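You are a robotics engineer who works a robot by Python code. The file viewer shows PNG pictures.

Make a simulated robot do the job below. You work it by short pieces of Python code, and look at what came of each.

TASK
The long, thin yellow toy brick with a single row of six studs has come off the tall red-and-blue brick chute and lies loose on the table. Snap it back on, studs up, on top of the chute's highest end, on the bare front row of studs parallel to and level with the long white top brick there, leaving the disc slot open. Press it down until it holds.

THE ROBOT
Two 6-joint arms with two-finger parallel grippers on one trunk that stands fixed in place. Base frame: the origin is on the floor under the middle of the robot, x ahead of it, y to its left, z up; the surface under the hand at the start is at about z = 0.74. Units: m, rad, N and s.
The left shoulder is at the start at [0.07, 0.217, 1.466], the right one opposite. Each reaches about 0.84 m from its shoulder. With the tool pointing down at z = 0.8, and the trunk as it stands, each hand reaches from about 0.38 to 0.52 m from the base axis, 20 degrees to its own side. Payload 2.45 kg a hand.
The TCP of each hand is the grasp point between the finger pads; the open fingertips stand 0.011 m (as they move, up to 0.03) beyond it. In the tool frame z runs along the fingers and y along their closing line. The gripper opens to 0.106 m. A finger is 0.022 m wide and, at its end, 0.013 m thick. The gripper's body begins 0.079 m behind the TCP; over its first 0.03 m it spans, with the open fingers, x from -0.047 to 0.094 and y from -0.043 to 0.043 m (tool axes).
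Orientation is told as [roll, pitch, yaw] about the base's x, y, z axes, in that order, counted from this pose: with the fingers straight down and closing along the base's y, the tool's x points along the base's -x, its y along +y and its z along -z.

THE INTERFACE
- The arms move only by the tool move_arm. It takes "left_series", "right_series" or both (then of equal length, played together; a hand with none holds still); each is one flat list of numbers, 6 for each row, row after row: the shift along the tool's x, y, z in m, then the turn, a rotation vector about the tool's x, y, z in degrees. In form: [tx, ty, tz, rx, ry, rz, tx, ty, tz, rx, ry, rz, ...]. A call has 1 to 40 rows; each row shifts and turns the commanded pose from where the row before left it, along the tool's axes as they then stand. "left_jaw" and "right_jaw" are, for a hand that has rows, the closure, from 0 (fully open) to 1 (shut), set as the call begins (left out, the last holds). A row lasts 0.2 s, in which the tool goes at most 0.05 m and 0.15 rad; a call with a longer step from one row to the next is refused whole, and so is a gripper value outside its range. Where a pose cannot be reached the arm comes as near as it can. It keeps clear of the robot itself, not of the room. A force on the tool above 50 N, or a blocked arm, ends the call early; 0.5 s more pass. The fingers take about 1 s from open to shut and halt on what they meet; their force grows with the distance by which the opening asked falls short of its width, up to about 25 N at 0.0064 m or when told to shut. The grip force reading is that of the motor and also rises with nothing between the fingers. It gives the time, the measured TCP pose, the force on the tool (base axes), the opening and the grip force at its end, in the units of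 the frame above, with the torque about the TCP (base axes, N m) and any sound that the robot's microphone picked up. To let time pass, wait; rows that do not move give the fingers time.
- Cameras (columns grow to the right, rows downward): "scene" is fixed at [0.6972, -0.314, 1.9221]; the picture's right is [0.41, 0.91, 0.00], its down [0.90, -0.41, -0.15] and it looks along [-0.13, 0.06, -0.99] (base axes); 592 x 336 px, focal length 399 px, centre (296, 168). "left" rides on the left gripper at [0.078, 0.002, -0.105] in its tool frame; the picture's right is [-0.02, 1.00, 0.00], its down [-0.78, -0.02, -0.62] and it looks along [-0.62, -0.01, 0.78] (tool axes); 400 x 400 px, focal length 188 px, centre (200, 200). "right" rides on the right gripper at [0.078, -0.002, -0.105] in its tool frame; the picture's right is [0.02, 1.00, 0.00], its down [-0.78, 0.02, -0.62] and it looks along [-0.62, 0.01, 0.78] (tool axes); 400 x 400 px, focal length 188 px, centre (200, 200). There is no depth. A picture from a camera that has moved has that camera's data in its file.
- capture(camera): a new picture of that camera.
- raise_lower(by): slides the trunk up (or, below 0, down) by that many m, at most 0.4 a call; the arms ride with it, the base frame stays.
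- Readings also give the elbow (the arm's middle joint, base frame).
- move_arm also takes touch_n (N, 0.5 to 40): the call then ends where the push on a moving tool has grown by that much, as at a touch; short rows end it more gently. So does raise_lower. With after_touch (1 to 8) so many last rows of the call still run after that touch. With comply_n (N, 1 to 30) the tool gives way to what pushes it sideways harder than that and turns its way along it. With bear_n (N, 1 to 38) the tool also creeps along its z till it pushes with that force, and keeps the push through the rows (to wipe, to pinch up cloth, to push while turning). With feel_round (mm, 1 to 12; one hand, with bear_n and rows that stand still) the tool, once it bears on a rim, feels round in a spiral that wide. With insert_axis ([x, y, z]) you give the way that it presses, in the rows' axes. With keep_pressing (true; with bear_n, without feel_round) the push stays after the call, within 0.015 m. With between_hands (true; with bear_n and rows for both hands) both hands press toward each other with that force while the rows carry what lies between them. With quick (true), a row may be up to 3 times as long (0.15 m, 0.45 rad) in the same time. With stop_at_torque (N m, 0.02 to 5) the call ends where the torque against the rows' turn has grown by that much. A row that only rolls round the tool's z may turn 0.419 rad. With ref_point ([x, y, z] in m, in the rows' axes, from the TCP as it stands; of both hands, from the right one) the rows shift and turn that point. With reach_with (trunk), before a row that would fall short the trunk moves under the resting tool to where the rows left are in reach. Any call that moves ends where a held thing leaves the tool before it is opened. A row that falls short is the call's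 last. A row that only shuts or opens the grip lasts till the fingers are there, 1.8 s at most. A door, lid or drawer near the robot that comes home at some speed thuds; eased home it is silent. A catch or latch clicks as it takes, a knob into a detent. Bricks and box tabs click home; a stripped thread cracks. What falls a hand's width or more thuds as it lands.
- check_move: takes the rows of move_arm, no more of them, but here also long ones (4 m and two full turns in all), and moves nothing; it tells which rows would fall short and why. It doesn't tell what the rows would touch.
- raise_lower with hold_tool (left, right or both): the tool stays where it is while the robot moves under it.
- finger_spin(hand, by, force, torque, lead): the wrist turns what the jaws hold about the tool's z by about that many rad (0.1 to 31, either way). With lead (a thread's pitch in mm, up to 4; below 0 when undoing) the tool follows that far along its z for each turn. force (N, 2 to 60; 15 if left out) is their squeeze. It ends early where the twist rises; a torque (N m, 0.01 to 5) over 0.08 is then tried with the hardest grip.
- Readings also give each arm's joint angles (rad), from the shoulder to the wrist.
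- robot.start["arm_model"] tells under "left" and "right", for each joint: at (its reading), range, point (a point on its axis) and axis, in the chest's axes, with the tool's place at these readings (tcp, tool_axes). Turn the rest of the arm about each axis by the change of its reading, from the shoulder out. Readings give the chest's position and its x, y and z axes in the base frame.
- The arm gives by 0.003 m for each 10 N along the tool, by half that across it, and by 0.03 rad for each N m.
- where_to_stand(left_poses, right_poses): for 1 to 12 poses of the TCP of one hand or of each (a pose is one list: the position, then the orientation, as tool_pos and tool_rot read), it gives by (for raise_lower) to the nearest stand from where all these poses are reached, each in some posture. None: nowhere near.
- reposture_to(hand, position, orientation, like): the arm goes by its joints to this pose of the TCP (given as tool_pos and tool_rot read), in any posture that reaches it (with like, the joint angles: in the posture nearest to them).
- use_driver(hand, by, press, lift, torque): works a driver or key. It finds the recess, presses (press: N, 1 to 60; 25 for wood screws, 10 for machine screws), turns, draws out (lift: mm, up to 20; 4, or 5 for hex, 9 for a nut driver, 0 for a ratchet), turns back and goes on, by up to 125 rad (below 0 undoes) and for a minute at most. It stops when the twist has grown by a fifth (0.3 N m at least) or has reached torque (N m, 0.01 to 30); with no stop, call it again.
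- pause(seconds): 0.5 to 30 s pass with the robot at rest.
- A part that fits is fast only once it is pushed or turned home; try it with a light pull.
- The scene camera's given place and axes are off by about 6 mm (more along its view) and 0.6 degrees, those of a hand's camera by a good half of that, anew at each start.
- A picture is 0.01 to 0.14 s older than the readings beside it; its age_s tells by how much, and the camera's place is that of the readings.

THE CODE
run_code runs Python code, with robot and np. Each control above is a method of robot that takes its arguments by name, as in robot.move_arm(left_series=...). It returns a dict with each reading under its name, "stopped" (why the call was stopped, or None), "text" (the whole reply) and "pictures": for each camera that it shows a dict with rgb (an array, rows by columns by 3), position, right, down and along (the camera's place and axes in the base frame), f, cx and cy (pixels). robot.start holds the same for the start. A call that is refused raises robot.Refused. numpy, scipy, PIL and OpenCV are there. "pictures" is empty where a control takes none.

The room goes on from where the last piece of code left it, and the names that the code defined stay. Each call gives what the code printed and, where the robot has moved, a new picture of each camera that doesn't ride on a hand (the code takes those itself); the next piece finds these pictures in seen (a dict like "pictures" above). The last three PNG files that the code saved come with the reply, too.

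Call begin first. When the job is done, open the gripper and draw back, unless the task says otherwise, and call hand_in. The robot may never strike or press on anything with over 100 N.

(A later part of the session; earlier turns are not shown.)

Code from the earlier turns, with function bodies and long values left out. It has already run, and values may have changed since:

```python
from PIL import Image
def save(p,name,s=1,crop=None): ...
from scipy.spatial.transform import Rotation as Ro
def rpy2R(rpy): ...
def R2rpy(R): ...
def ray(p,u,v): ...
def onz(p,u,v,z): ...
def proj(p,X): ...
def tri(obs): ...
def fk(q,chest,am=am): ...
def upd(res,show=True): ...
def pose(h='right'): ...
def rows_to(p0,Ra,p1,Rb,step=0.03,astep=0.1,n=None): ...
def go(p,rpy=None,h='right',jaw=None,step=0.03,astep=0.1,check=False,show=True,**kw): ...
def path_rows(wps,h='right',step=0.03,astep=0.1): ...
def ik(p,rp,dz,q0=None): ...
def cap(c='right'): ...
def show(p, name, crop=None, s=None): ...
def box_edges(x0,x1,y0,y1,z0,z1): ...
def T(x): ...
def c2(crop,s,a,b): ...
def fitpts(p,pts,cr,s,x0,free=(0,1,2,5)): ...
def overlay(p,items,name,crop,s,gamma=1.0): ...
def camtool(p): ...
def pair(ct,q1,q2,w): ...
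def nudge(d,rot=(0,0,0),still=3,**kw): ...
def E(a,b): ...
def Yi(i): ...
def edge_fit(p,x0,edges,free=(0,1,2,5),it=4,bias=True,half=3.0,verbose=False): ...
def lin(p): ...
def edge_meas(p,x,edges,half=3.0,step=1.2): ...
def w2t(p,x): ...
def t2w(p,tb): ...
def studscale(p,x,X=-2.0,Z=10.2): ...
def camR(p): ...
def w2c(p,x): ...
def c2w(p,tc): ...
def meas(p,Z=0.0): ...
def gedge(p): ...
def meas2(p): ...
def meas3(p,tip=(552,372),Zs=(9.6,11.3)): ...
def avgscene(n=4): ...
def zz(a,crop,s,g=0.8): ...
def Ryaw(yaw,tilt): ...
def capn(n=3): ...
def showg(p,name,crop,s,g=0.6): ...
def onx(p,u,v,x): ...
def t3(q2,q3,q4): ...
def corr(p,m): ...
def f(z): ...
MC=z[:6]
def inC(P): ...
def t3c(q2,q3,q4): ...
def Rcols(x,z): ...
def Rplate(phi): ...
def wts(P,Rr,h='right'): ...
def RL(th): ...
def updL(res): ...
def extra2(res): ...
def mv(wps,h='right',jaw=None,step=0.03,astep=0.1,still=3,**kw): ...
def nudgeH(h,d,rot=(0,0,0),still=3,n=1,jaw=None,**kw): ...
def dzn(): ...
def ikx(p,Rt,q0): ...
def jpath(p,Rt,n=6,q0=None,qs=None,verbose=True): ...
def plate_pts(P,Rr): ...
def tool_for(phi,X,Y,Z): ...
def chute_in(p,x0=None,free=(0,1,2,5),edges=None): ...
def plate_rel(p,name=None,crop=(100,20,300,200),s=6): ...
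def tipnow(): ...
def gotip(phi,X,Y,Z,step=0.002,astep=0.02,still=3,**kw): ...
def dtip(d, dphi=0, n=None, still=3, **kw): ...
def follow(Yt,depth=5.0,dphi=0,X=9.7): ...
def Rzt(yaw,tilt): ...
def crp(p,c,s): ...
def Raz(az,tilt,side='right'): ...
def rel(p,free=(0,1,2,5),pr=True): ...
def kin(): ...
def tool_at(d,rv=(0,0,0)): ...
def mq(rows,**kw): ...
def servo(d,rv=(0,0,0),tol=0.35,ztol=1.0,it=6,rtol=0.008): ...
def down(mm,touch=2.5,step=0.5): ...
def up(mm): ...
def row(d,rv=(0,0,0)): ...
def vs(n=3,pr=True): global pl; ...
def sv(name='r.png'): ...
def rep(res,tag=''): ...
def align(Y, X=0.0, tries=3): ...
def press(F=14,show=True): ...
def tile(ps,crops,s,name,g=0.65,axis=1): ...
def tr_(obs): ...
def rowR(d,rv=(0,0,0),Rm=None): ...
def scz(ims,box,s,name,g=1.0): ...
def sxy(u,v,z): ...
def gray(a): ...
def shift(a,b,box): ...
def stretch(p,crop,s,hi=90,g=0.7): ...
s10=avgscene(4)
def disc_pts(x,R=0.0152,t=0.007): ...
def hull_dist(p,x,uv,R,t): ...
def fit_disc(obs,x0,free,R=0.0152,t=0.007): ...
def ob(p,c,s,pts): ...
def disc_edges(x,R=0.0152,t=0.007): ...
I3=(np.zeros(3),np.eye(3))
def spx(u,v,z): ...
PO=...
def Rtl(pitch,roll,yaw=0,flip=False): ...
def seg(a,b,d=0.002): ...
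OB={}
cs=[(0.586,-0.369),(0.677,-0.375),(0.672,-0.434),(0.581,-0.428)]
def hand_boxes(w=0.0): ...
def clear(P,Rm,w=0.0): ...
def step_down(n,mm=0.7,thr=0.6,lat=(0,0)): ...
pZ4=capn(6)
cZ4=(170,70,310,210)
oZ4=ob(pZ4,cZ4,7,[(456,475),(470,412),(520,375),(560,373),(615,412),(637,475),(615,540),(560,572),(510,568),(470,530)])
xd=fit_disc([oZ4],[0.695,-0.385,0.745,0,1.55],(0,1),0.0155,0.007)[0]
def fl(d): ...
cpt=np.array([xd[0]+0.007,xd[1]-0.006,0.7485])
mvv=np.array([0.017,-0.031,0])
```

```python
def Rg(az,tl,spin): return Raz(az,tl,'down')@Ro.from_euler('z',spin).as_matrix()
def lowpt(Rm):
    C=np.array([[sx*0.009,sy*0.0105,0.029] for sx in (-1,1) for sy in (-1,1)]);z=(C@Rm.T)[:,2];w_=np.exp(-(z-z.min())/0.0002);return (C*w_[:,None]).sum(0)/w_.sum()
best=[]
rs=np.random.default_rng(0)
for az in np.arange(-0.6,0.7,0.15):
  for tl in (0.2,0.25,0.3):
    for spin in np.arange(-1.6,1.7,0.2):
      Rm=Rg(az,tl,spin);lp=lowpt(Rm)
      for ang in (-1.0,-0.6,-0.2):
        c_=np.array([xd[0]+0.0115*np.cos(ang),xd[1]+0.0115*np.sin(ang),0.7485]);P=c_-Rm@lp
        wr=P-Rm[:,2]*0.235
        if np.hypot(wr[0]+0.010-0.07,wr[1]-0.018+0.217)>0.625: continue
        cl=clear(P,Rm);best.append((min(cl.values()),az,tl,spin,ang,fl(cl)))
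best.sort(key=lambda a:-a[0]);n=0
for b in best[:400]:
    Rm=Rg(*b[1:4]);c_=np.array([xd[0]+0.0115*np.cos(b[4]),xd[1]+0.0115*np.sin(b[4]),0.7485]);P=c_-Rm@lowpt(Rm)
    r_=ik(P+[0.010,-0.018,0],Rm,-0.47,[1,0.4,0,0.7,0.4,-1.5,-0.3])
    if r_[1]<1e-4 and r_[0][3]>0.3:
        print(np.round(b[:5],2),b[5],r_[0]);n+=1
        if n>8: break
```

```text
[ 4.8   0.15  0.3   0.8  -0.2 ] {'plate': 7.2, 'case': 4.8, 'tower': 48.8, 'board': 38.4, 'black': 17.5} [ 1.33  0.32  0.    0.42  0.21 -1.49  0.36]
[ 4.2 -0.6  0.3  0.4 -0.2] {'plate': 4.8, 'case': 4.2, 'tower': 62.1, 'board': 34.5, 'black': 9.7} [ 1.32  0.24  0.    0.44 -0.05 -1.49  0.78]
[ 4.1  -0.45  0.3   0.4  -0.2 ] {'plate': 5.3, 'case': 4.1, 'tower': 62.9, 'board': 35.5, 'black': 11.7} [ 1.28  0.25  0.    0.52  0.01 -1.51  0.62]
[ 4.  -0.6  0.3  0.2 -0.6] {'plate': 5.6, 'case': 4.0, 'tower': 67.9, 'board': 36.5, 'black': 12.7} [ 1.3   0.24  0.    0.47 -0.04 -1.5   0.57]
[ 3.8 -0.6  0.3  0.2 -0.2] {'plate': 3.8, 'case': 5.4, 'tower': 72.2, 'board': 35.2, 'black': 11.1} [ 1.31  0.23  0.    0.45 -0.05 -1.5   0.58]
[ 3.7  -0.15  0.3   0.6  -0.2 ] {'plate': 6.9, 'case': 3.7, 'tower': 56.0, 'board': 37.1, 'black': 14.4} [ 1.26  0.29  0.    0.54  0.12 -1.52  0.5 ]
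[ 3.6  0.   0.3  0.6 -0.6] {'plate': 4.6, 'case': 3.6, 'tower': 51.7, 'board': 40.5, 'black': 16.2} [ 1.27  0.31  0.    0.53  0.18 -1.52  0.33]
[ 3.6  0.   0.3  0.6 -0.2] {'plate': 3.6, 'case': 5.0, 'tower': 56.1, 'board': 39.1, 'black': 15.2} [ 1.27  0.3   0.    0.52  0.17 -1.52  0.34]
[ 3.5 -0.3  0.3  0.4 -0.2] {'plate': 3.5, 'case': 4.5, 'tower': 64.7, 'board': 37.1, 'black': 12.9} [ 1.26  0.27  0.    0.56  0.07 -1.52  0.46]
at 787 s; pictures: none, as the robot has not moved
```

```python
RE=Rg(-0.1,0.3,0.62+np.pi);lp=lowpt(RE)
cE=np.array([xd[0]+0.0105*np.cos(-0.35),xd[1]+0.0105*np.sin(-0.35),0.7485]);PE=cE-RE@lp
q0=[1.2,0.3,0,0.6,0.1,-1.5,-2.6]
for d_ in ([0,0,0],[0.010,-0.018,0],[0.017,-0.031,0],[0.002,-0.003,0.03],[-0.005,-0.005,0.09]):
    print(np.round(PE+d_,4),fl(clear(PE+d_,RE)),ik(PE+d_,RE,-0.47,q0),ik(PE+d_,RE,dzn(),q0)[:2])
print(lp,PE+RE@[0.078,0,-0.105])
```

```text
[ 0.7107 -0.3777  0.7802] {'plate': 6.5, 'case': 2.7, 'tower': 53.6, 'board': 31.4, 'black': 14.7} (array([ 1.15,  0.28,  0.  ,  0.76,  0.16, -1.62, -2.63]), 0.0, array([ 0.34, -0.3 ,  0.91])) (array([ 1.11,  0.28,  0.  ,  0.75,  0.16, -1.58, -2.63]), 0.0)
[ 0.7207 -0.3957  0.7802] {'plate': 20.7, 'case': 11.6, 'tower': 46.3, 'board': 20.3, 'black': 32.8} (array([ 1.25,  0.3 ,  0.  ,  0.55,  0.14, -1.53, -2.68]), 0.0, array([ 0.35, -0.3 ,  0.94])) (array([ 1.22,  0.3 ,  0.  ,  0.54,  0.15, -1.48, -2.68]), 0.0)
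[ 0.7277 -0.4087  0.7802] {'plate': 25.3, 'case': 14.7, 'tower': 41.0, 'board': 12.8, 'black': 41.4} (array([ 1.45,  0.3 ,  0.  ,  0.19,  0.1 , -1.36, -2.72]), 0.0001, array([ 0.35, -0.31,  0.99])) (array([ 1.41,  0.3 ,  0.  ,  0.19,  0.11, -1.31, -2.73]), 0.0007)
[ 0.7127 -0.3807  0.8102] {'plate': 18.1, 'case': 15.3, 'tower': 58.7, 'board': 38.6, 'black': 25.3} (array([ 1.22,  0.29,  0.  ,  0.72,  0.14, -1.65, -2.64]), 0.0, array([ 0.35, -0.3 ,  0.92])) (array([ 1.17,  0.29,  0.  ,  0.73,  0.15, -1.62, -2.64]), 0.0)
[ 0.7057 -0.3827  0.8702] {'plate': 33.6, 'case': 45.5, 'tower': 74.1, 'board': 63.7, 'black': 44.7} (array([ 1.32,  0.29,  0.  ,  0.73,  0.13, -1.76, -2.65]), 0.0, array([ 0.35, -0.3 ,  0.95])) (array([ 1.26,  0.29,  0.  ,  0.77,  0.14, -1.74, -2.64]), 0.0)
[-0.009   0.0105  0.029 ] [ 0.7356 -0.4257  0.8992]
at 787 s; pictures: none, as the robot has not moved
```

```python
res=mv([(PE+[-0.005,-0.005,0.09],RE)],astep=0.06,step=0.01,touch_n=3)
if res and not res['stopped']:
    res=mv([(PE+[0.006,-0.006,0.04],RE),(PE+[0.003,-0.003,0.012],RE)],step=0.003,touch_n=2.2)
    pE=capn(6);cE_=(150,110,280,230)
    P0,Ra=pose();lpw=P0+Ra@lp;print(lpw)
    overlay(corr(pE,MC),[(I3,disc_edges(xd,0.016,0.007),(0,255,0)),(I3,[(lpw,np.r_[lpw[:2],0.7485])],(255,255,0))],'r.png',cE_,8,0.5)
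```

```text
t 789.6 stop None pos [0.7056, -0.3816, 0.8702] rot [-0.184, 0.244, 2.392] F [0.2, 0.3, -0.7] T [-0.03, 0.0, 0.0] w 0.0 gf 20.5 {}
t 796.0 stop None pos [0.7126, -0.3793, 0.7943] rot [-0.181, 0.244, 2.399] F [-0.2, -0.3, 0.0] T [0.03, 0.02, 0.0] w 0.0 gf 20.9 {}
[ 0.7081 -0.3821  0.7626]
at 796 s; pictures: scene, r.png
```

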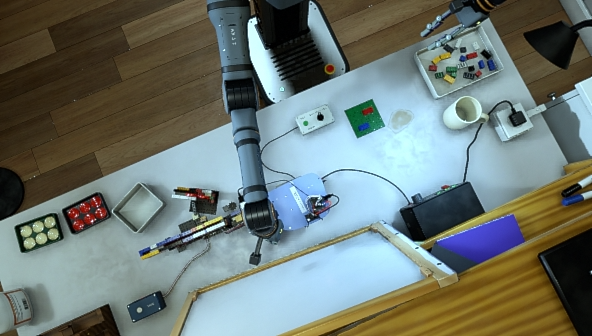

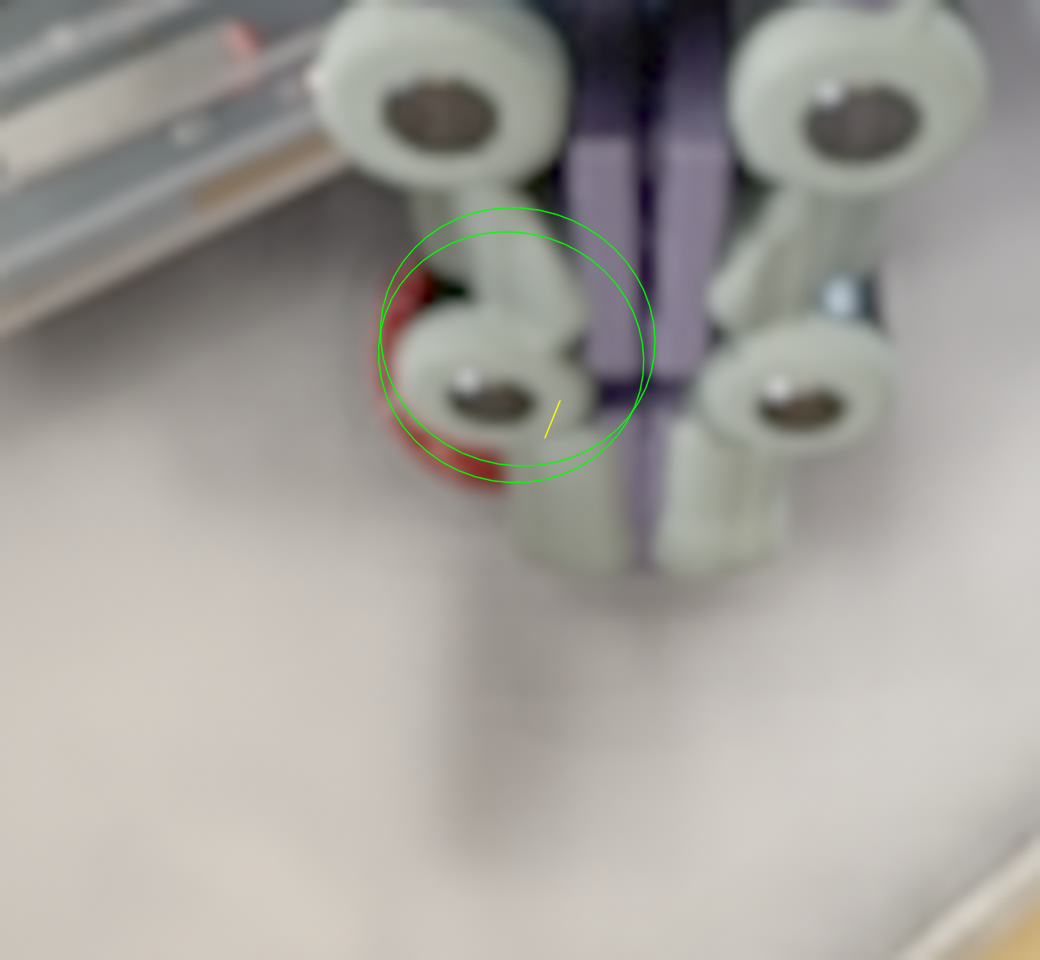

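```python
res=mq(rowR((-0.12,0.12,-1.0))*12+[0.]*24,touch_n=2.0);rep(res)
hit=step_down(10,thr=1.0);print(hit)
ims=[]
p=capn(2);showg(p,'/tmp/t.png',(170,125,270,215),5,0.5);ims.append(np.array(Image.open('/tmp/t.png')))
if hit:
    res=mq(rowR((0.45,-0.9,0))*10+[0.]*24,touch_n=3.5);rep(res)
    p=capn(2);showg(p,'/tmp/t.png',(170,125,270,215),5,0.5);ims.append(np.array(Image.open('/tmp/t.png')))
Image.fromarray(np.concatenate(ims,1)).save('r.png')
```

```text
t 799.4 stop  pos [0.7126, -0.3779, 0.7816] F [0.5, -0.5, 0.8] mean [0.22, -0.46, 0.72] T [0.01, 0.01, 0.01] w 0.0 gf 21.0
   [0.7121, -0.3787, 0.781] [0.45, -0.23, 0.79]
   [0.7124, -0.3777, 0.78] [0.21, -0.46, 0.63]
   [0.711, -0.3791, 0.7797] [0.21, -0.06, 0.81]
   [0.711, -0.3791, 0.7798] [0.15, -0.06, 0.83]
   [0.7117, -0.3786, 0.7772] [0.19, -0.28, 1.06]
True
 t 808.9 stop  pos [0.7179, -0.3882, 0.778] F [0.0, -0.1, -0.2] mean [0.13, -0.49, -0.08] T [0.0, -0.01, -0.05] w 0.0 gf 21.2
at 809 s; pictures: scene, t.png, r.png
```

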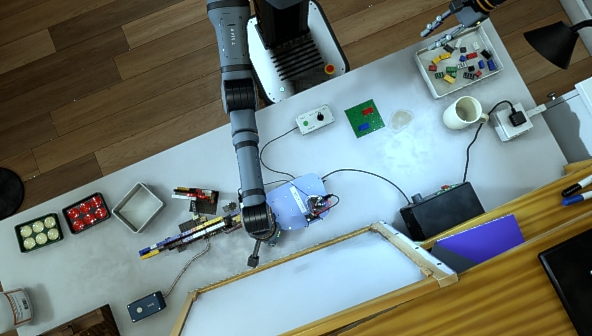

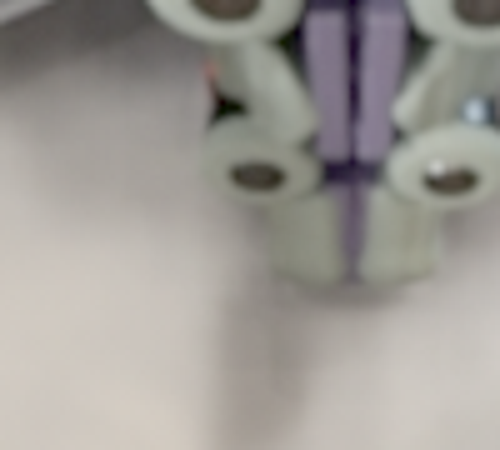

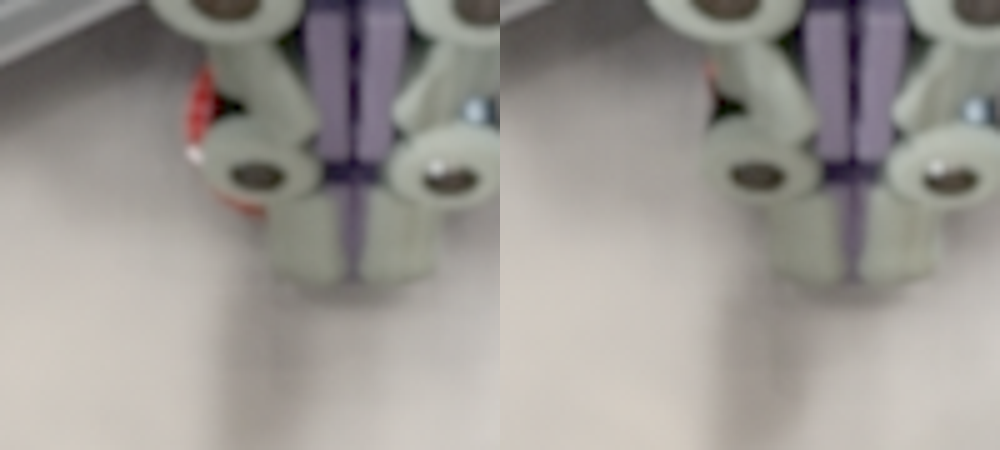

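```python
res=mv([(PE+[0.008,-0.012,0.03],RE),(PE+[0.003,-0.012,0.06],RE)],step=0.004,touch_n=2.5)
pE2=capn(6)
CB=[(np.array([*cs[i],z]),np.array([*cs[(i+1)%4],z])) for i in range(4) for z in (0.772,0.795)]
POe=[(PO[i],PO[i+1]) for i in range(len(PO)-1)]
overlay(corr(pE2,MC),[(I3,disc_edges(xd,0.016,0.007),(0,255,0)),(I3,CB,(255,255,0)),(I3,POe,(255,0,0))],'r.png',(150,110,370,330),5,0.5)
overlay(corr(pZ4,MC),[(I3,disc_edges(xd,0.016,0.007),(0,255,0)),(I3,CB,(255,255,0)),(I3,POe,(255,0,0))],'r0.png',(170,90,390,310),4,0.5)
```

```text
t 813.1 stop None pos [0.7138, -0.3897, 0.8396] rot [-0.176, 0.243, 2.402] F [-0.7, -1.0, -0.1] T [0.02, -0.01, -0.01] w 0.0 gf 20.9 {}
at 813 s; pictures: scene, r.png, r0.png
```

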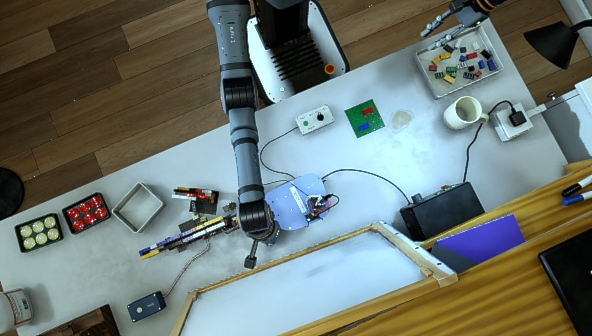

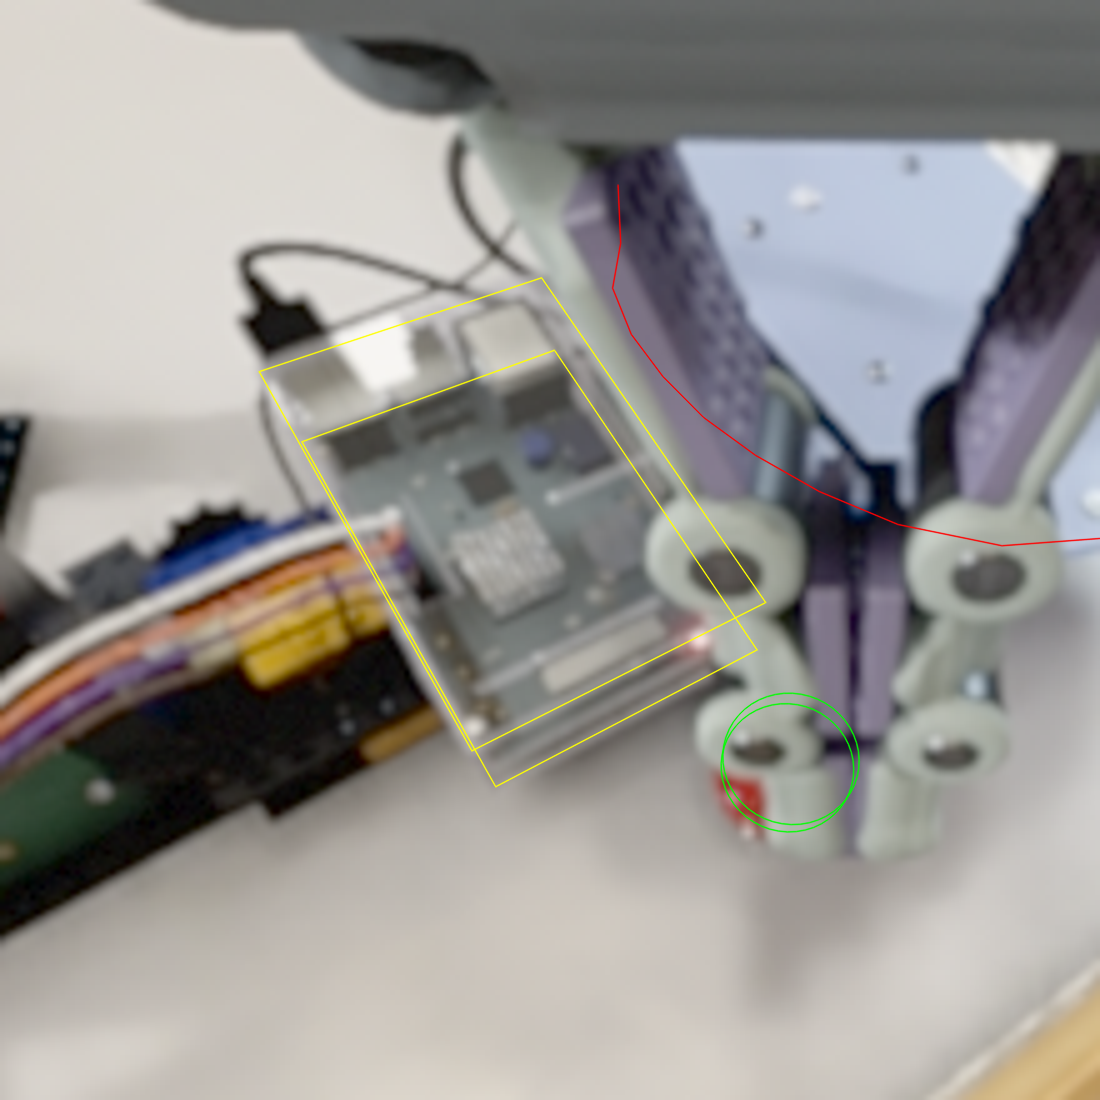

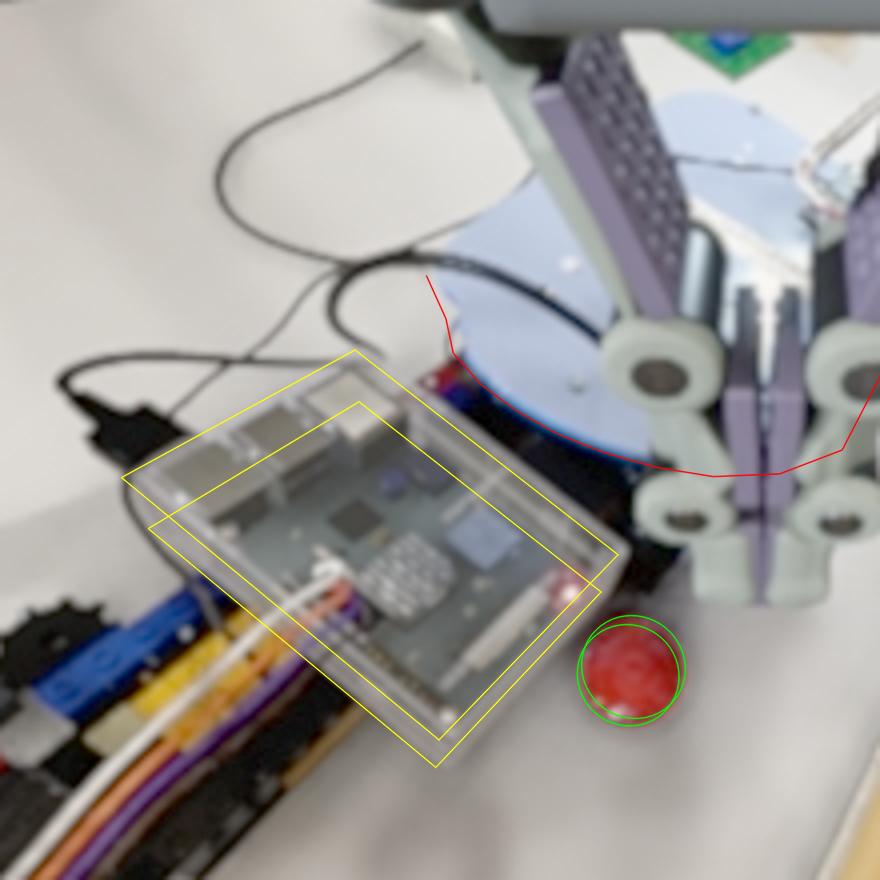

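```python
cE2=(150,110,370,330)
xd2,e=fit_disc([ob(pE2,cE2,5,[(710,775),(714,800),(726,822),(748,838)])],xd,(0,1),0.016,0.007);print(xd2,e)
cE=np.array([xd2[0]+0.012*np.cos(-0.45),xd2[1]+0.012*np.sin(-0.45),0.7485]);PE2=cE-RE@lp;print(PE2,fl(clear(PE2-[0,0,0.003],RE)))
res=mv([(PE2+[0.002,-0.002,0.02],RE),(PE2+[0.0,0.0,0.003],RE)],step=0.003,touch_n=2.2,still=5);rep(res)
hit=step_down(14,thr=1.3);print(hit)
p=capn(3);overlay(corr(p,MC),[(I3,disc_edges(xd2,0.016,0.007),(0,255,0))],'r.png',(170,125,270,215),8,0.5)
```

```text
[ 0.6973 -0.3808  0.745   0.      1.55  ] 0.0628420175884202
[ 0.7127 -0.3832  0.7802] {'plate': 10.8, 'case': 4.1, 'tower': 50.1, 'board': 28.2, 'black': 18.2}
t 818.3 stop None pos [0.7118, -0.3844, 0.784] rot [-0.176, 0.243, 2.402] F [0.9, 0.7, -0.1] T [0.03, 0.02, 0.01] w 0.0 gf 20.3 {}
 t 818.3 stop  pos [0.7118, -0.3844, 0.784] F [0.9, 0.7, -0.1] mean [-0.01, 0.16, -0.01] T [0.03, 0.02, 0.01] w 0.0 gf 20.3
   [0.7144, -0.3821, 0.7829] [-0.07, 0.06, 0.04]
   [0.7144, -0.3822, 0.7829] [0.12, 0.26, 0.15]
   [0.7123, -0.3824, 0.781] [-0.14, 0.09, 0.09]
   [0.7125, -0.3841, 0.7807] [0.36, -0.17, 0.41]
   [0.7112, -0.3831, 0.7788] [0.12, -0.23, 0.39]
   [0.7115, -0.3831, 0.7785] [0.15, 0.12, 0.65]
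   [0.7116, -0.3827, 0.7802] [0.11, -0.08, 0.84]
   [0.7115, -0.3836, 0.7777] [-0.14, -0.38, 1.02]
   [0.7117, -0.3831, 0.7773] [-0.15, -0.33, 1.4]
True
at 830 s; pictures: scene, r.png
```

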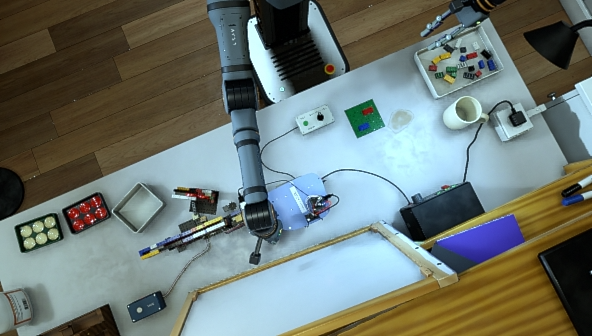

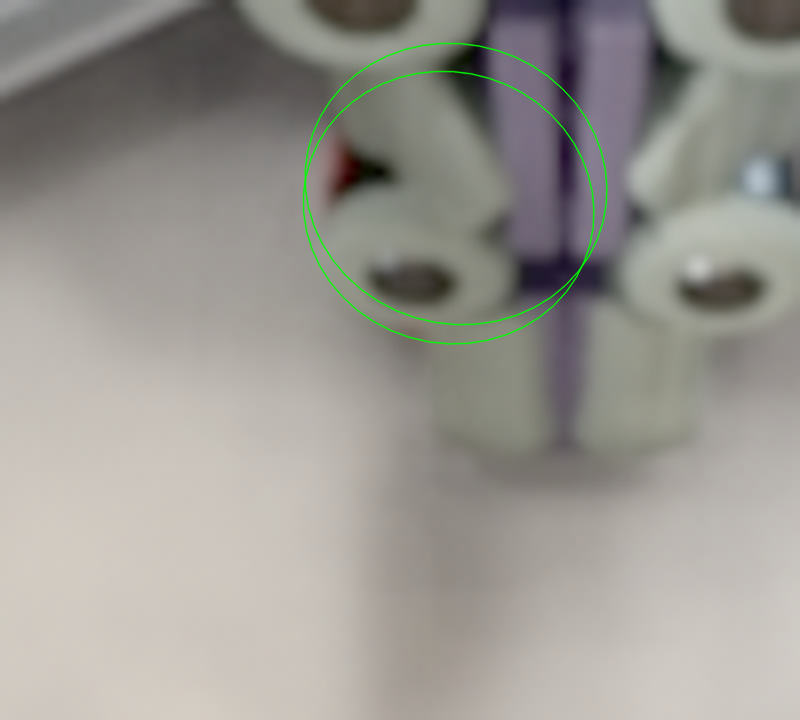

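```python
s11=avgscene(4);scz([s10,s11],(225,185,295,255),9,'r1.png')
overlay(corr(p,MC),[(I3,CB,(255,255,0))],'r.png',(200,150,400,350),5,0.5)
```

```text
at 830 s; pictures: r1.png, r.png
```

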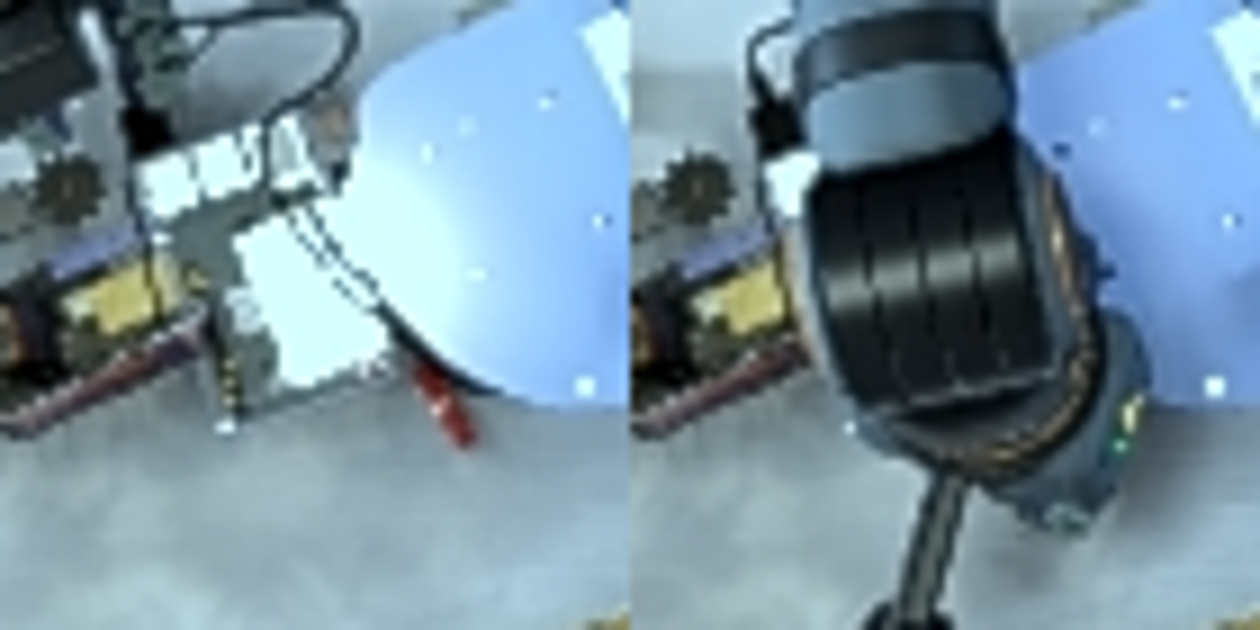

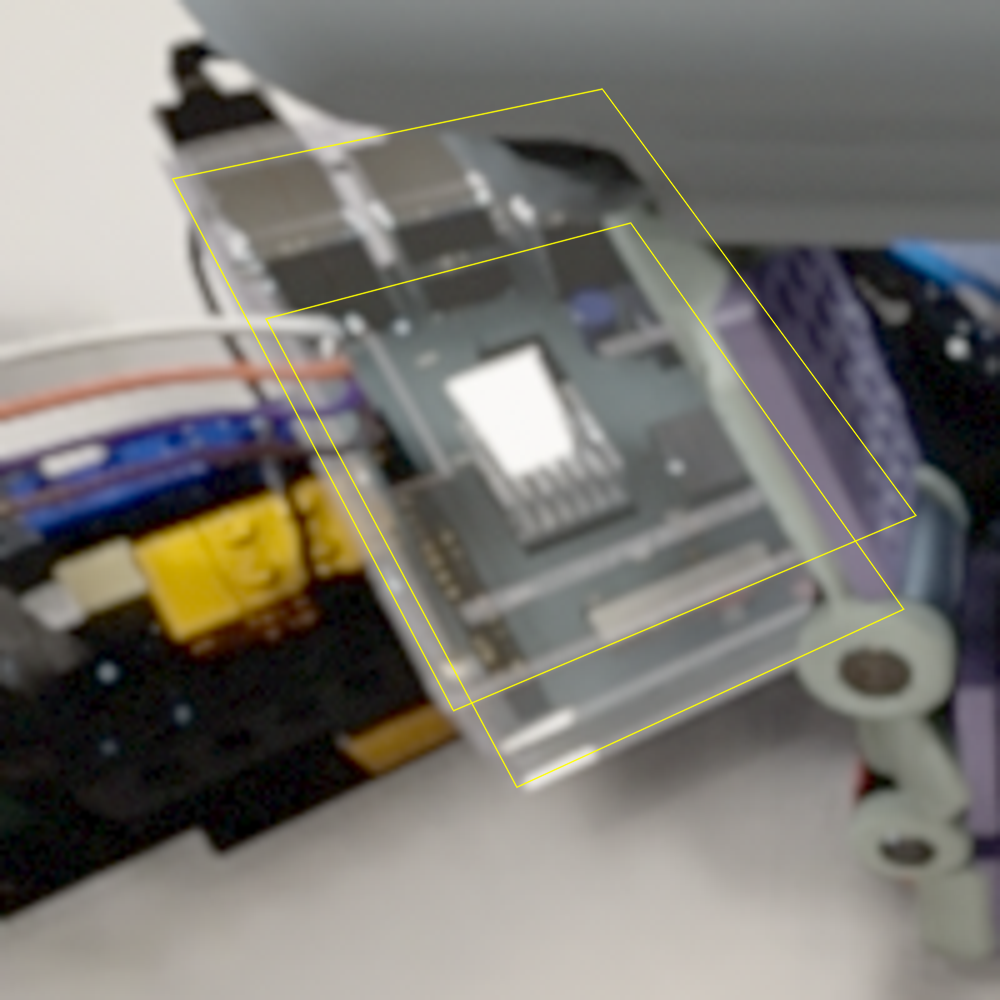

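```python
for i in range(5):
    res=mq(rowR((0,0,-0.7))+[0.]*30);Fm=res['right_mean force'];print('  ',res['right_tool_pos'],Fm)
    if Fm[2]>3.0: break
ims=[]
for i in range(3):
    res=mq(rowR((0.45,-0.9,-0.03))*5+[0.]*24,touch_n=4);rep(res)
    p=capn(2);showg(p,'/tmp/t.png',(170,125,270,215),5,0.5);ims.append(np.array(Image.open('/tmp/t.png')))
    if res['stopped'] or res['right_mean force'][2]<1.0: break
Image.fromarray(np.concatenate(ims,1)).save('r.png')
```

```text
[0.7115, -0.3833, 0.7773] [0.1, -0.19, 2.35]
   [0.7115, -0.3833, 0.7772] [0.61, -0.07, 3.83]
 t 834.8 stop  pos [0.7136, -0.3865, 0.7763] F [0.0, 0.2, 4.0] mean [-0.78, 0.25, 4.02] T [0.03, 0.05, -0.01] w 0.0 gf 20.9
 t 836.8 stop  pos [0.7156, -0.3922, 0.7773] F [-0.7, 1.2, 4.2] mean [-0.23, 1.19, 3.69] T [0.02, 0.03, 0.01] w 0.0 gf 21.0
 t 838.8 stop  pos [0.7187, -0.3959, 0.7766] F [-0.3, 0.8, 4.3] mean [-0.19, 1.13, 4.11] T [0.01, 0.01, -0.05] w 0.0 gf 20.8
at 839 s; pictures: scene, t.png, r.png
```

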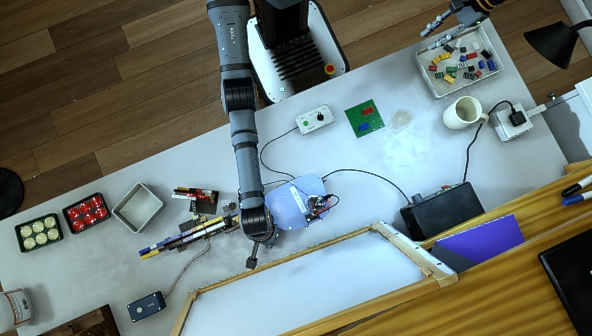

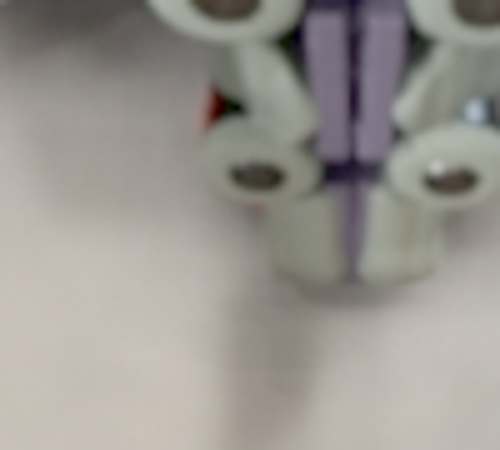

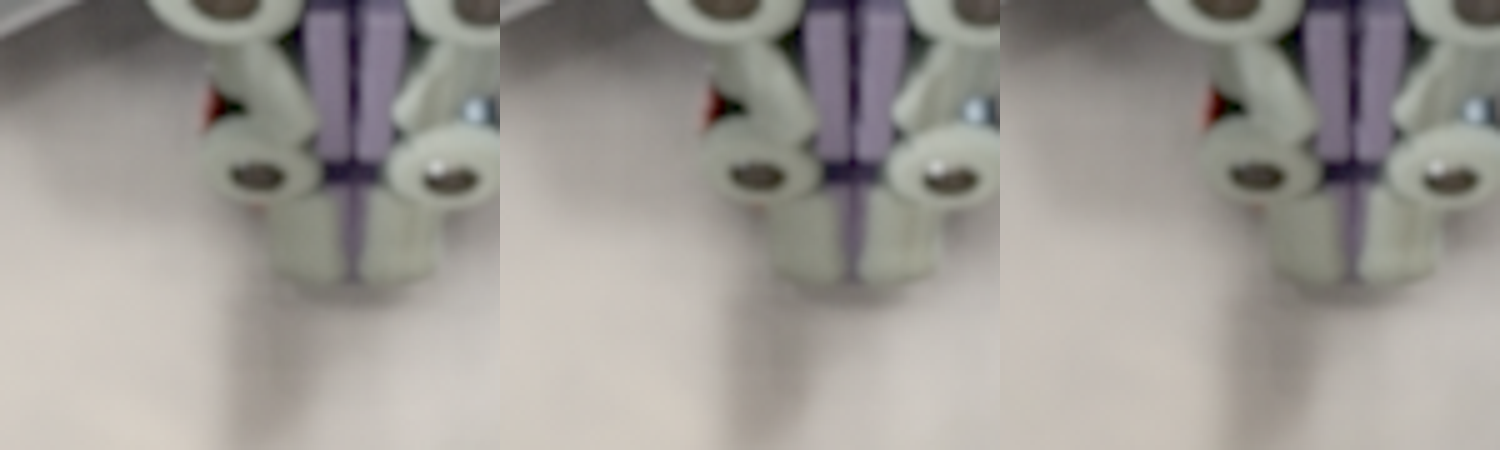

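```python
for i in range(3):
    rows=rowR((0.45,-1.08,-0.0),(0,-0.004,0))*5+[0.]*24
    chk=robot.check_move(right_series=[float(v) for v in rows])['text']
    if 'every row' not in chk: print(chk);break
    res=mq(rows,touch_n=4);rep(res)
    if res['stopped'] or res['right_mean force'][2]<1.0: break
P0,Ra=pose()
res=mv([(P0+[-0.001,0,0.012],Ra),(P0+[-0.012,0.004,0.05],Ra),(P0+[-0.035,0.01,0.11],Ra)],step=0.006)
pE3=capn(6);cE3=(140,70,300,230);showg(pE3,'r.png',cE3,6,0.5)
```

```text
t 840.8 stop  pos [0.7215, -0.4013, 0.7763] F [0.0, 0.7, 4.1] mean [-0.03, 0.97, 3.61] T [0.0, 0.04, -0.03] w 0.0 gf 21.0
 t 842.8 stop  pos [0.7223, -0.4065, 0.7756] F [-1.6, 1.5, 4.7] mean [-0.88, 1.52, 5.29] T [0.04, 0.05, -0.01] w 0.0 gf 20.5
 t 844.8 stop  pos [0.7259, -0.4112, 0.7763] F [-0.3, 1.0, 3.9] mean [-0.01, 1.24, 3.96] T [0.04, 0.02, -0.04] w 0.0 gf 21.2
t 849.7 stop None pos [0.6917, -0.4016, 0.8845] rot [-0.219, 0.282, 2.389] F [-0.6, -0.7, -0.3] T [0.0, -0.02, 0.0] w 0.0 gf 21.4 {}
at 850 s; pictures: scene, r.png
```

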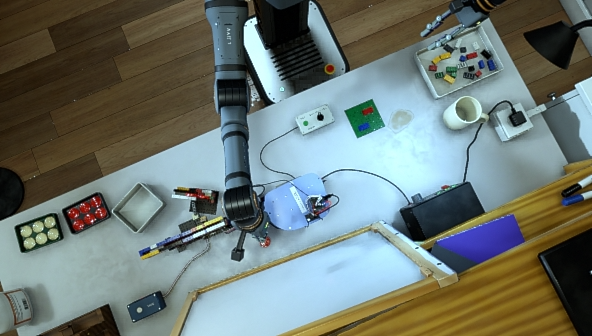

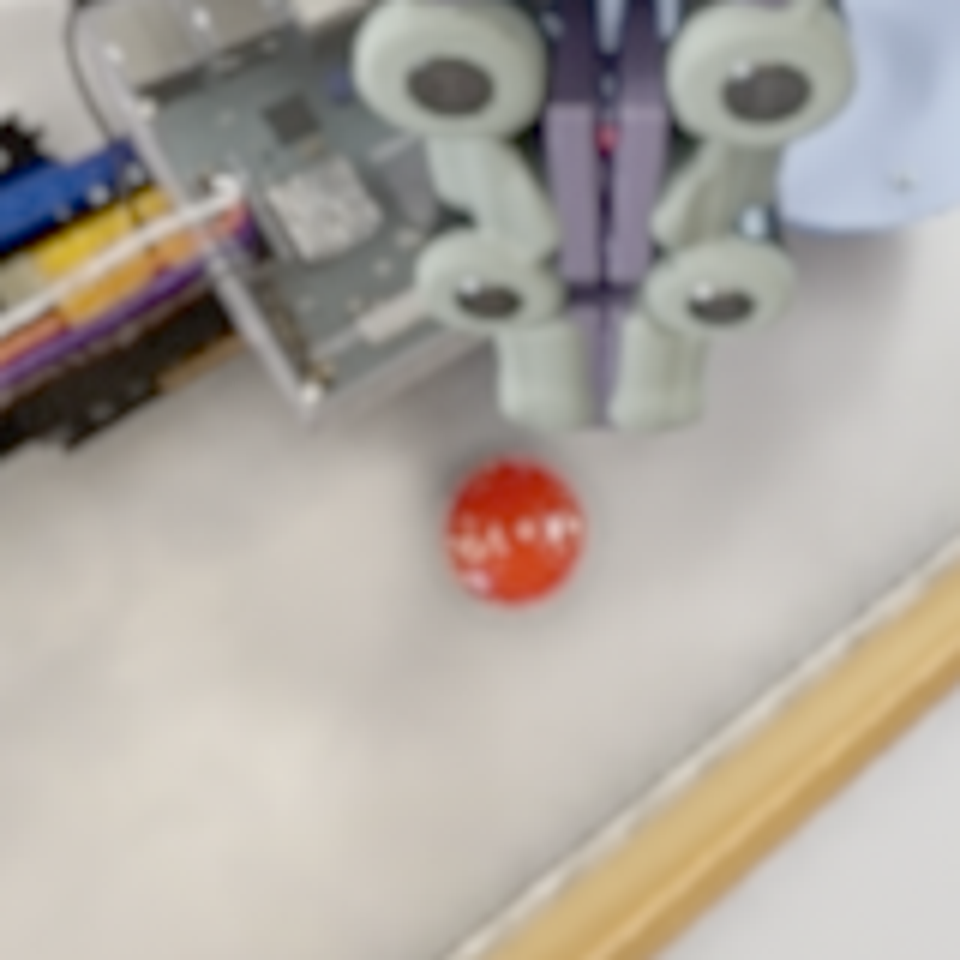

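```python
xd3,e=fit_disc([ob(pE3,cE3,6,[(444,530),(462,480),(515,456),(565,480),(587,530),(568,582),(515,607),(462,582)])],xd,(0,1),0.016,0.007);print(xd3,e)
best=[]
for flip in (0,1):
  for az in np.arange(-0.6,0.31,0.1):
    for tl in (0.2,0.24,0.28):
      for spin in np.arange(-0.4,0.51,0.1):
        Rm=Rg(az,tl,spin+flip*np.pi)
        C=np.array([[sx*0.009,sy*0.028,0.0275] for sx in (-1,1) for sy in (-1,1)])
        P=np.r_[xd3[:2],0.7455]-Rm@[0,0,0.0275];P[2]=0.7425-(C@Rm.T)[:,2].min()
        r_=ik(P,Rm,-0.46,[1,0.4,0,0.7,0.4,-1.5,-2.7 if flip else -0.2])
        if r_[1]>1e-4 or r_[0][3]<0.3 or abs(r_[0][6])>2.95: continue
        cl=fl(clear(P,Rm,0.038));best.append((min(cl.values())-1000*0.3*abs(Rm[2,1])*0.032,flip,az,tl,spin,cl,r_[0],round(Rm[2,1],3)))
for flip in (0,1):
    for b in sorted([b for b in best if b[1]==flip],key=lambda a:-a[0])[:4]: print(np.round(b[:5],2),*b[5:])
```

```text
[ 0.7114 -0.408   0.745   0.      1.55  ] 0.3865148393099377
[7.63 0.   0.2  0.24 0.3 ] {'plate': 8.3, 'case': 10.9, 'tower': 14.5, 'board': 50.7, 'black': 11.5} [ 1.32  0.34  0.    0.39  0.2  -1.51 -0.21] 0.07
[7.47 0.   0.3  0.28 0.4 ] {'plate': 9.4, 'case': 9.4, 'tower': 8.5, 'board': 50.8, 'black': 11.2} [ 1.25  0.36  0.    0.5   0.28 -1.54 -0.21] 0.108
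[7.41 0.   0.2  0.24 0.4 ] {'plate': 10.0, 'case': 8.3, 'tower': 17.6, 'board': 46.9, 'black': 15.6} [ 1.32  0.34  0.    0.39  0.2  -1.52 -0.11] 0.093
[7.13 0.   0.1  0.24 0.3 ] {'plate': 8.3, 'case': 7.8, 'tower': 21.1, 'board': 46.9, 'black': 14.3} [ 1.28  0.33  0.    0.46  0.19 -1.54 -0.1 ] 0.07
[-1.86  1.   -0.2   0.2   0.3 ] {'plate': 15.5, 'case': -1.3, 'tower': 37.9, 'board': 17.4, 'black': 25.3} [ 1.37  0.3   0.    0.3   0.08 -1.48 -2.93] -0.059
[-1.98  1.   -0.3   0.2   0.2 ] {'plate': 14.6, 'case': -1.6, 'tower': 40.8, 'board': 16.9, 'black': 24.8} [ 1.37  0.29  0.    0.31  0.05 -1.49 -2.92] -0.039
[-2.23  1.   -0.6   0.24 -0.1 ] {'plate': 9.4, 'case': -2.0, 'tower': 50.4, 'board': 18.3, 'black': 21.7} [ 1.26  0.27  0.    0.5  -0.   -1.55 -2.89] 0.024
[-3.2   1.   -0.5   0.24 -0.  ] {'plate': 9.9, 'case': -3.2, 'tower': 46.8, 'board': 19.7, 'black': 21.5} [ 1.24  0.28  0.    0.53  0.03 -1.56 -2.89] 0.0
at 850 s; pictures: none, as the robot has not moved
```

```python
RK=Rg(0.1,0.25,0.17)
C=np.array([[sx*0.009,sy*0.028,0.0275] for sx in (-1,1) for sy in (-1,1)])
PK=np.r_[xd3[:2]+[0.001,0],0.7455]-RK@[0,0,0.0275];PK[2]=0.7425-(C@RK.T)[:,2].min();print(PK,fl(clear(PK,RK,0.040)))
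Pm=np.array([0.68,-0.405,0.925])
w=[(Pm,Rg(-0.05,0.33,0.62+np.pi))]+[(Pm,Rg(0.0,0.3,s_)) for s_ in (4.2,4.8,5.4,6.0)]+[(Pm,Rg(0.1,0.28,0.17))]
print([ik(a,b,dzn(),[1.2,0.3,0,0.7,0.2,-1.7,-1.3])[:2] for a,b in w])
res=mv(w,astep=0.13,jaw=0.60)
if res:
    res=mv([(PK+[-0.004,0,0.08],RK),(PK+[0,0,0.025],RK)],step=0.005,touch_n=3)
    pK=capn(5)
    overlay(corr(pK,MC),[(I3,disc_edges(xd3,0.016,0.007),(0,255,0))],'r.png',(130,100,270,230),7,0.5)
```

```text
[ 0.7056 -0.4086  0.7725] {'plate': 5.5, 'case': 11.1, 'tower': 16.8, 'board': 49.6, 'black': 8.9}
[(array([ 1.26,  0.37,  0.  ,  0.92,  0.21, -1.88, -2.71]), 0.0), (array([ 1.3 ,  0.36,  0.  ,  0.85,  0.2 , -1.88, -2.33]), 0.0), (array([ 1.3 ,  0.36,  0.  ,  0.85,  0.2 , -1.88, -1.73]), 0.0), (array([ 1.3 ,  0.36,  0.  ,  0.85,  0.2 , -1.88, -1.13]), 0.0), (array([ 1.3 ,  0.36,  0.  ,  0.85,  0.2 , -1.88, -0.53]), 0.0), (array([ 1.34,  0.36,  0.  ,  0.79,  0.21, -1.88, -0.18]), 0.0)]
t 855.2 stop None pos [0.6775, -0.405, 0.9245] rot [0.049, -0.285, -0.077] F [-0.5, -0.4, -0.7] T [0.03, 0.02, -0.01] w 0.0421 gf 0.1 {}
t 861.7 stop None pos [0.7055, -0.4098, 0.7992] rot [0.042, -0.241, -0.074] F [-0.9, -0.4, 0.7] T [0.03, -0.02, 0.01] w 0.0421 gf 0.2 {}
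at 862 s; pictures: scene, r.png
```

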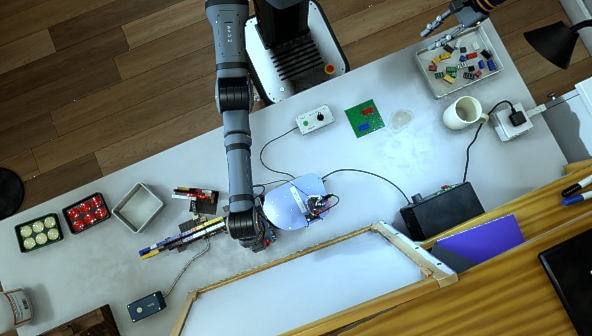

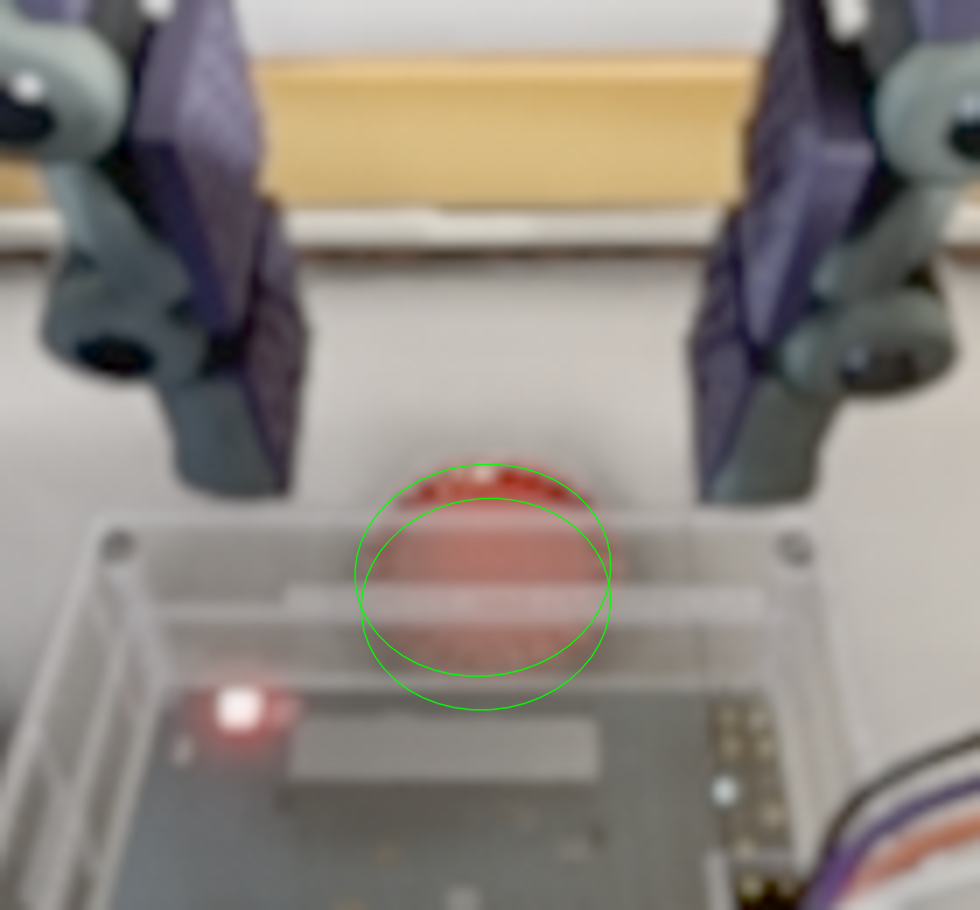

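```python
res=mq(rowR((0.02,0,-1.5))*16+[0.]*24,touch_n=3.0);rep(res)
if not res['stopped']:
    F0=res['right_mean force'][2]
    for i in range(8):
        res=mq(rowR((0,0,-0.7))+[0.]*30);Fm=res['right_mean force'];print('  ',res['right_tool_pos'],Fm)
        if Fm[2]>F0+1.3: break
p=capn(4);showg(p,'r.png',(130,120,270,250),7,0.5)
```

```text
t 865.9 stop  pos [0.7065, -0.4096, 0.7743] F [0.9, -1.1, 0.7] mean [0.17, -0.06, 0.78] T [0.02, 0.04, 0.04] w 0.0421 gf 0.1
   [0.7077, -0.4088, 0.7729] [-0.34, -0.01, 0.51]
   [0.7078, -0.4083, 0.7725] [0.32, -0.2, 0.78]
   [0.707, -0.4104, 0.7723] [0.27, -0.08, 1.27]
   [0.7069, -0.4101, 0.7722] [0.29, -0.73, 2.46]
at 871 s; pictures: scene, r.png
```

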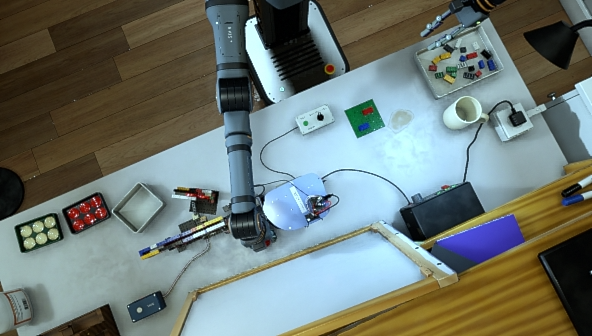

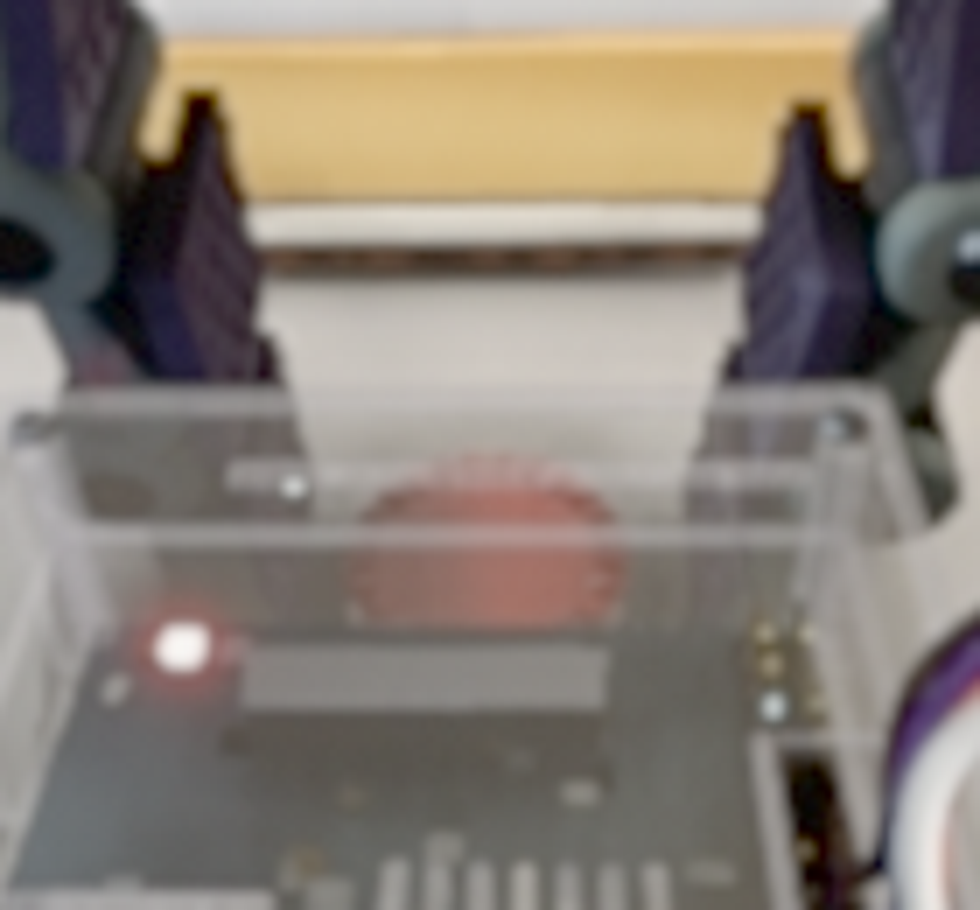

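```python
res=mq(rowR((-0.5,0.3,1.3))+[0.]*24);rep(res)
res=mq([0.]*30,right_jaw=0.735);rep(res)
if res['right_grip_force']>4:
    res=mq(rowR((0.0,0,1.5))*8+[0.]*12,touch_n=3);rep(res)
    P0,Ra=pose()
    res=mv([(P0+[-0.001,0,0.05],Ra),(P0+[-0.008,0,0.10],Ra)],step=0.008)
pK2=capn(4);showg(pK2,'r.png',(130,100,270,230),7,0.5)
```

```text
t 872.2 stop  pos [0.7065, -0.4102, 0.7723] F [0.7, 0.0, 1.1] mean [0.1, -0.26, 1.49] T [0.03, 0.04, -0.02] w 0.0419 gf 0.1
 t 873.8 stop  pos [0.7069, -0.4105, 0.7727] F [0.5, 0.4, 1.1] mean [-0.1, -0.15, 1.02] T [0.03, 0.01, 0.03] w 0.0321 gf 12.2
 t 876.0 stop  pos [0.7071, -0.409, 0.7853] F [-0.3, -1.3, -0.8] mean [0.13, -0.12, 0.16] T [-0.01, 0.01, 0.0] w 0.0321 gf 11.5
t 879.5 stop None pos [0.6975, -0.4082, 0.8865] rot [0.042, -0.238, -0.075] F [-0.6, 0.4, 0.1] T [-0.02, 0.01, -0.04] w 0.0321 gf 11.5 {}
at 880 s; pictures: scene, r.png
```

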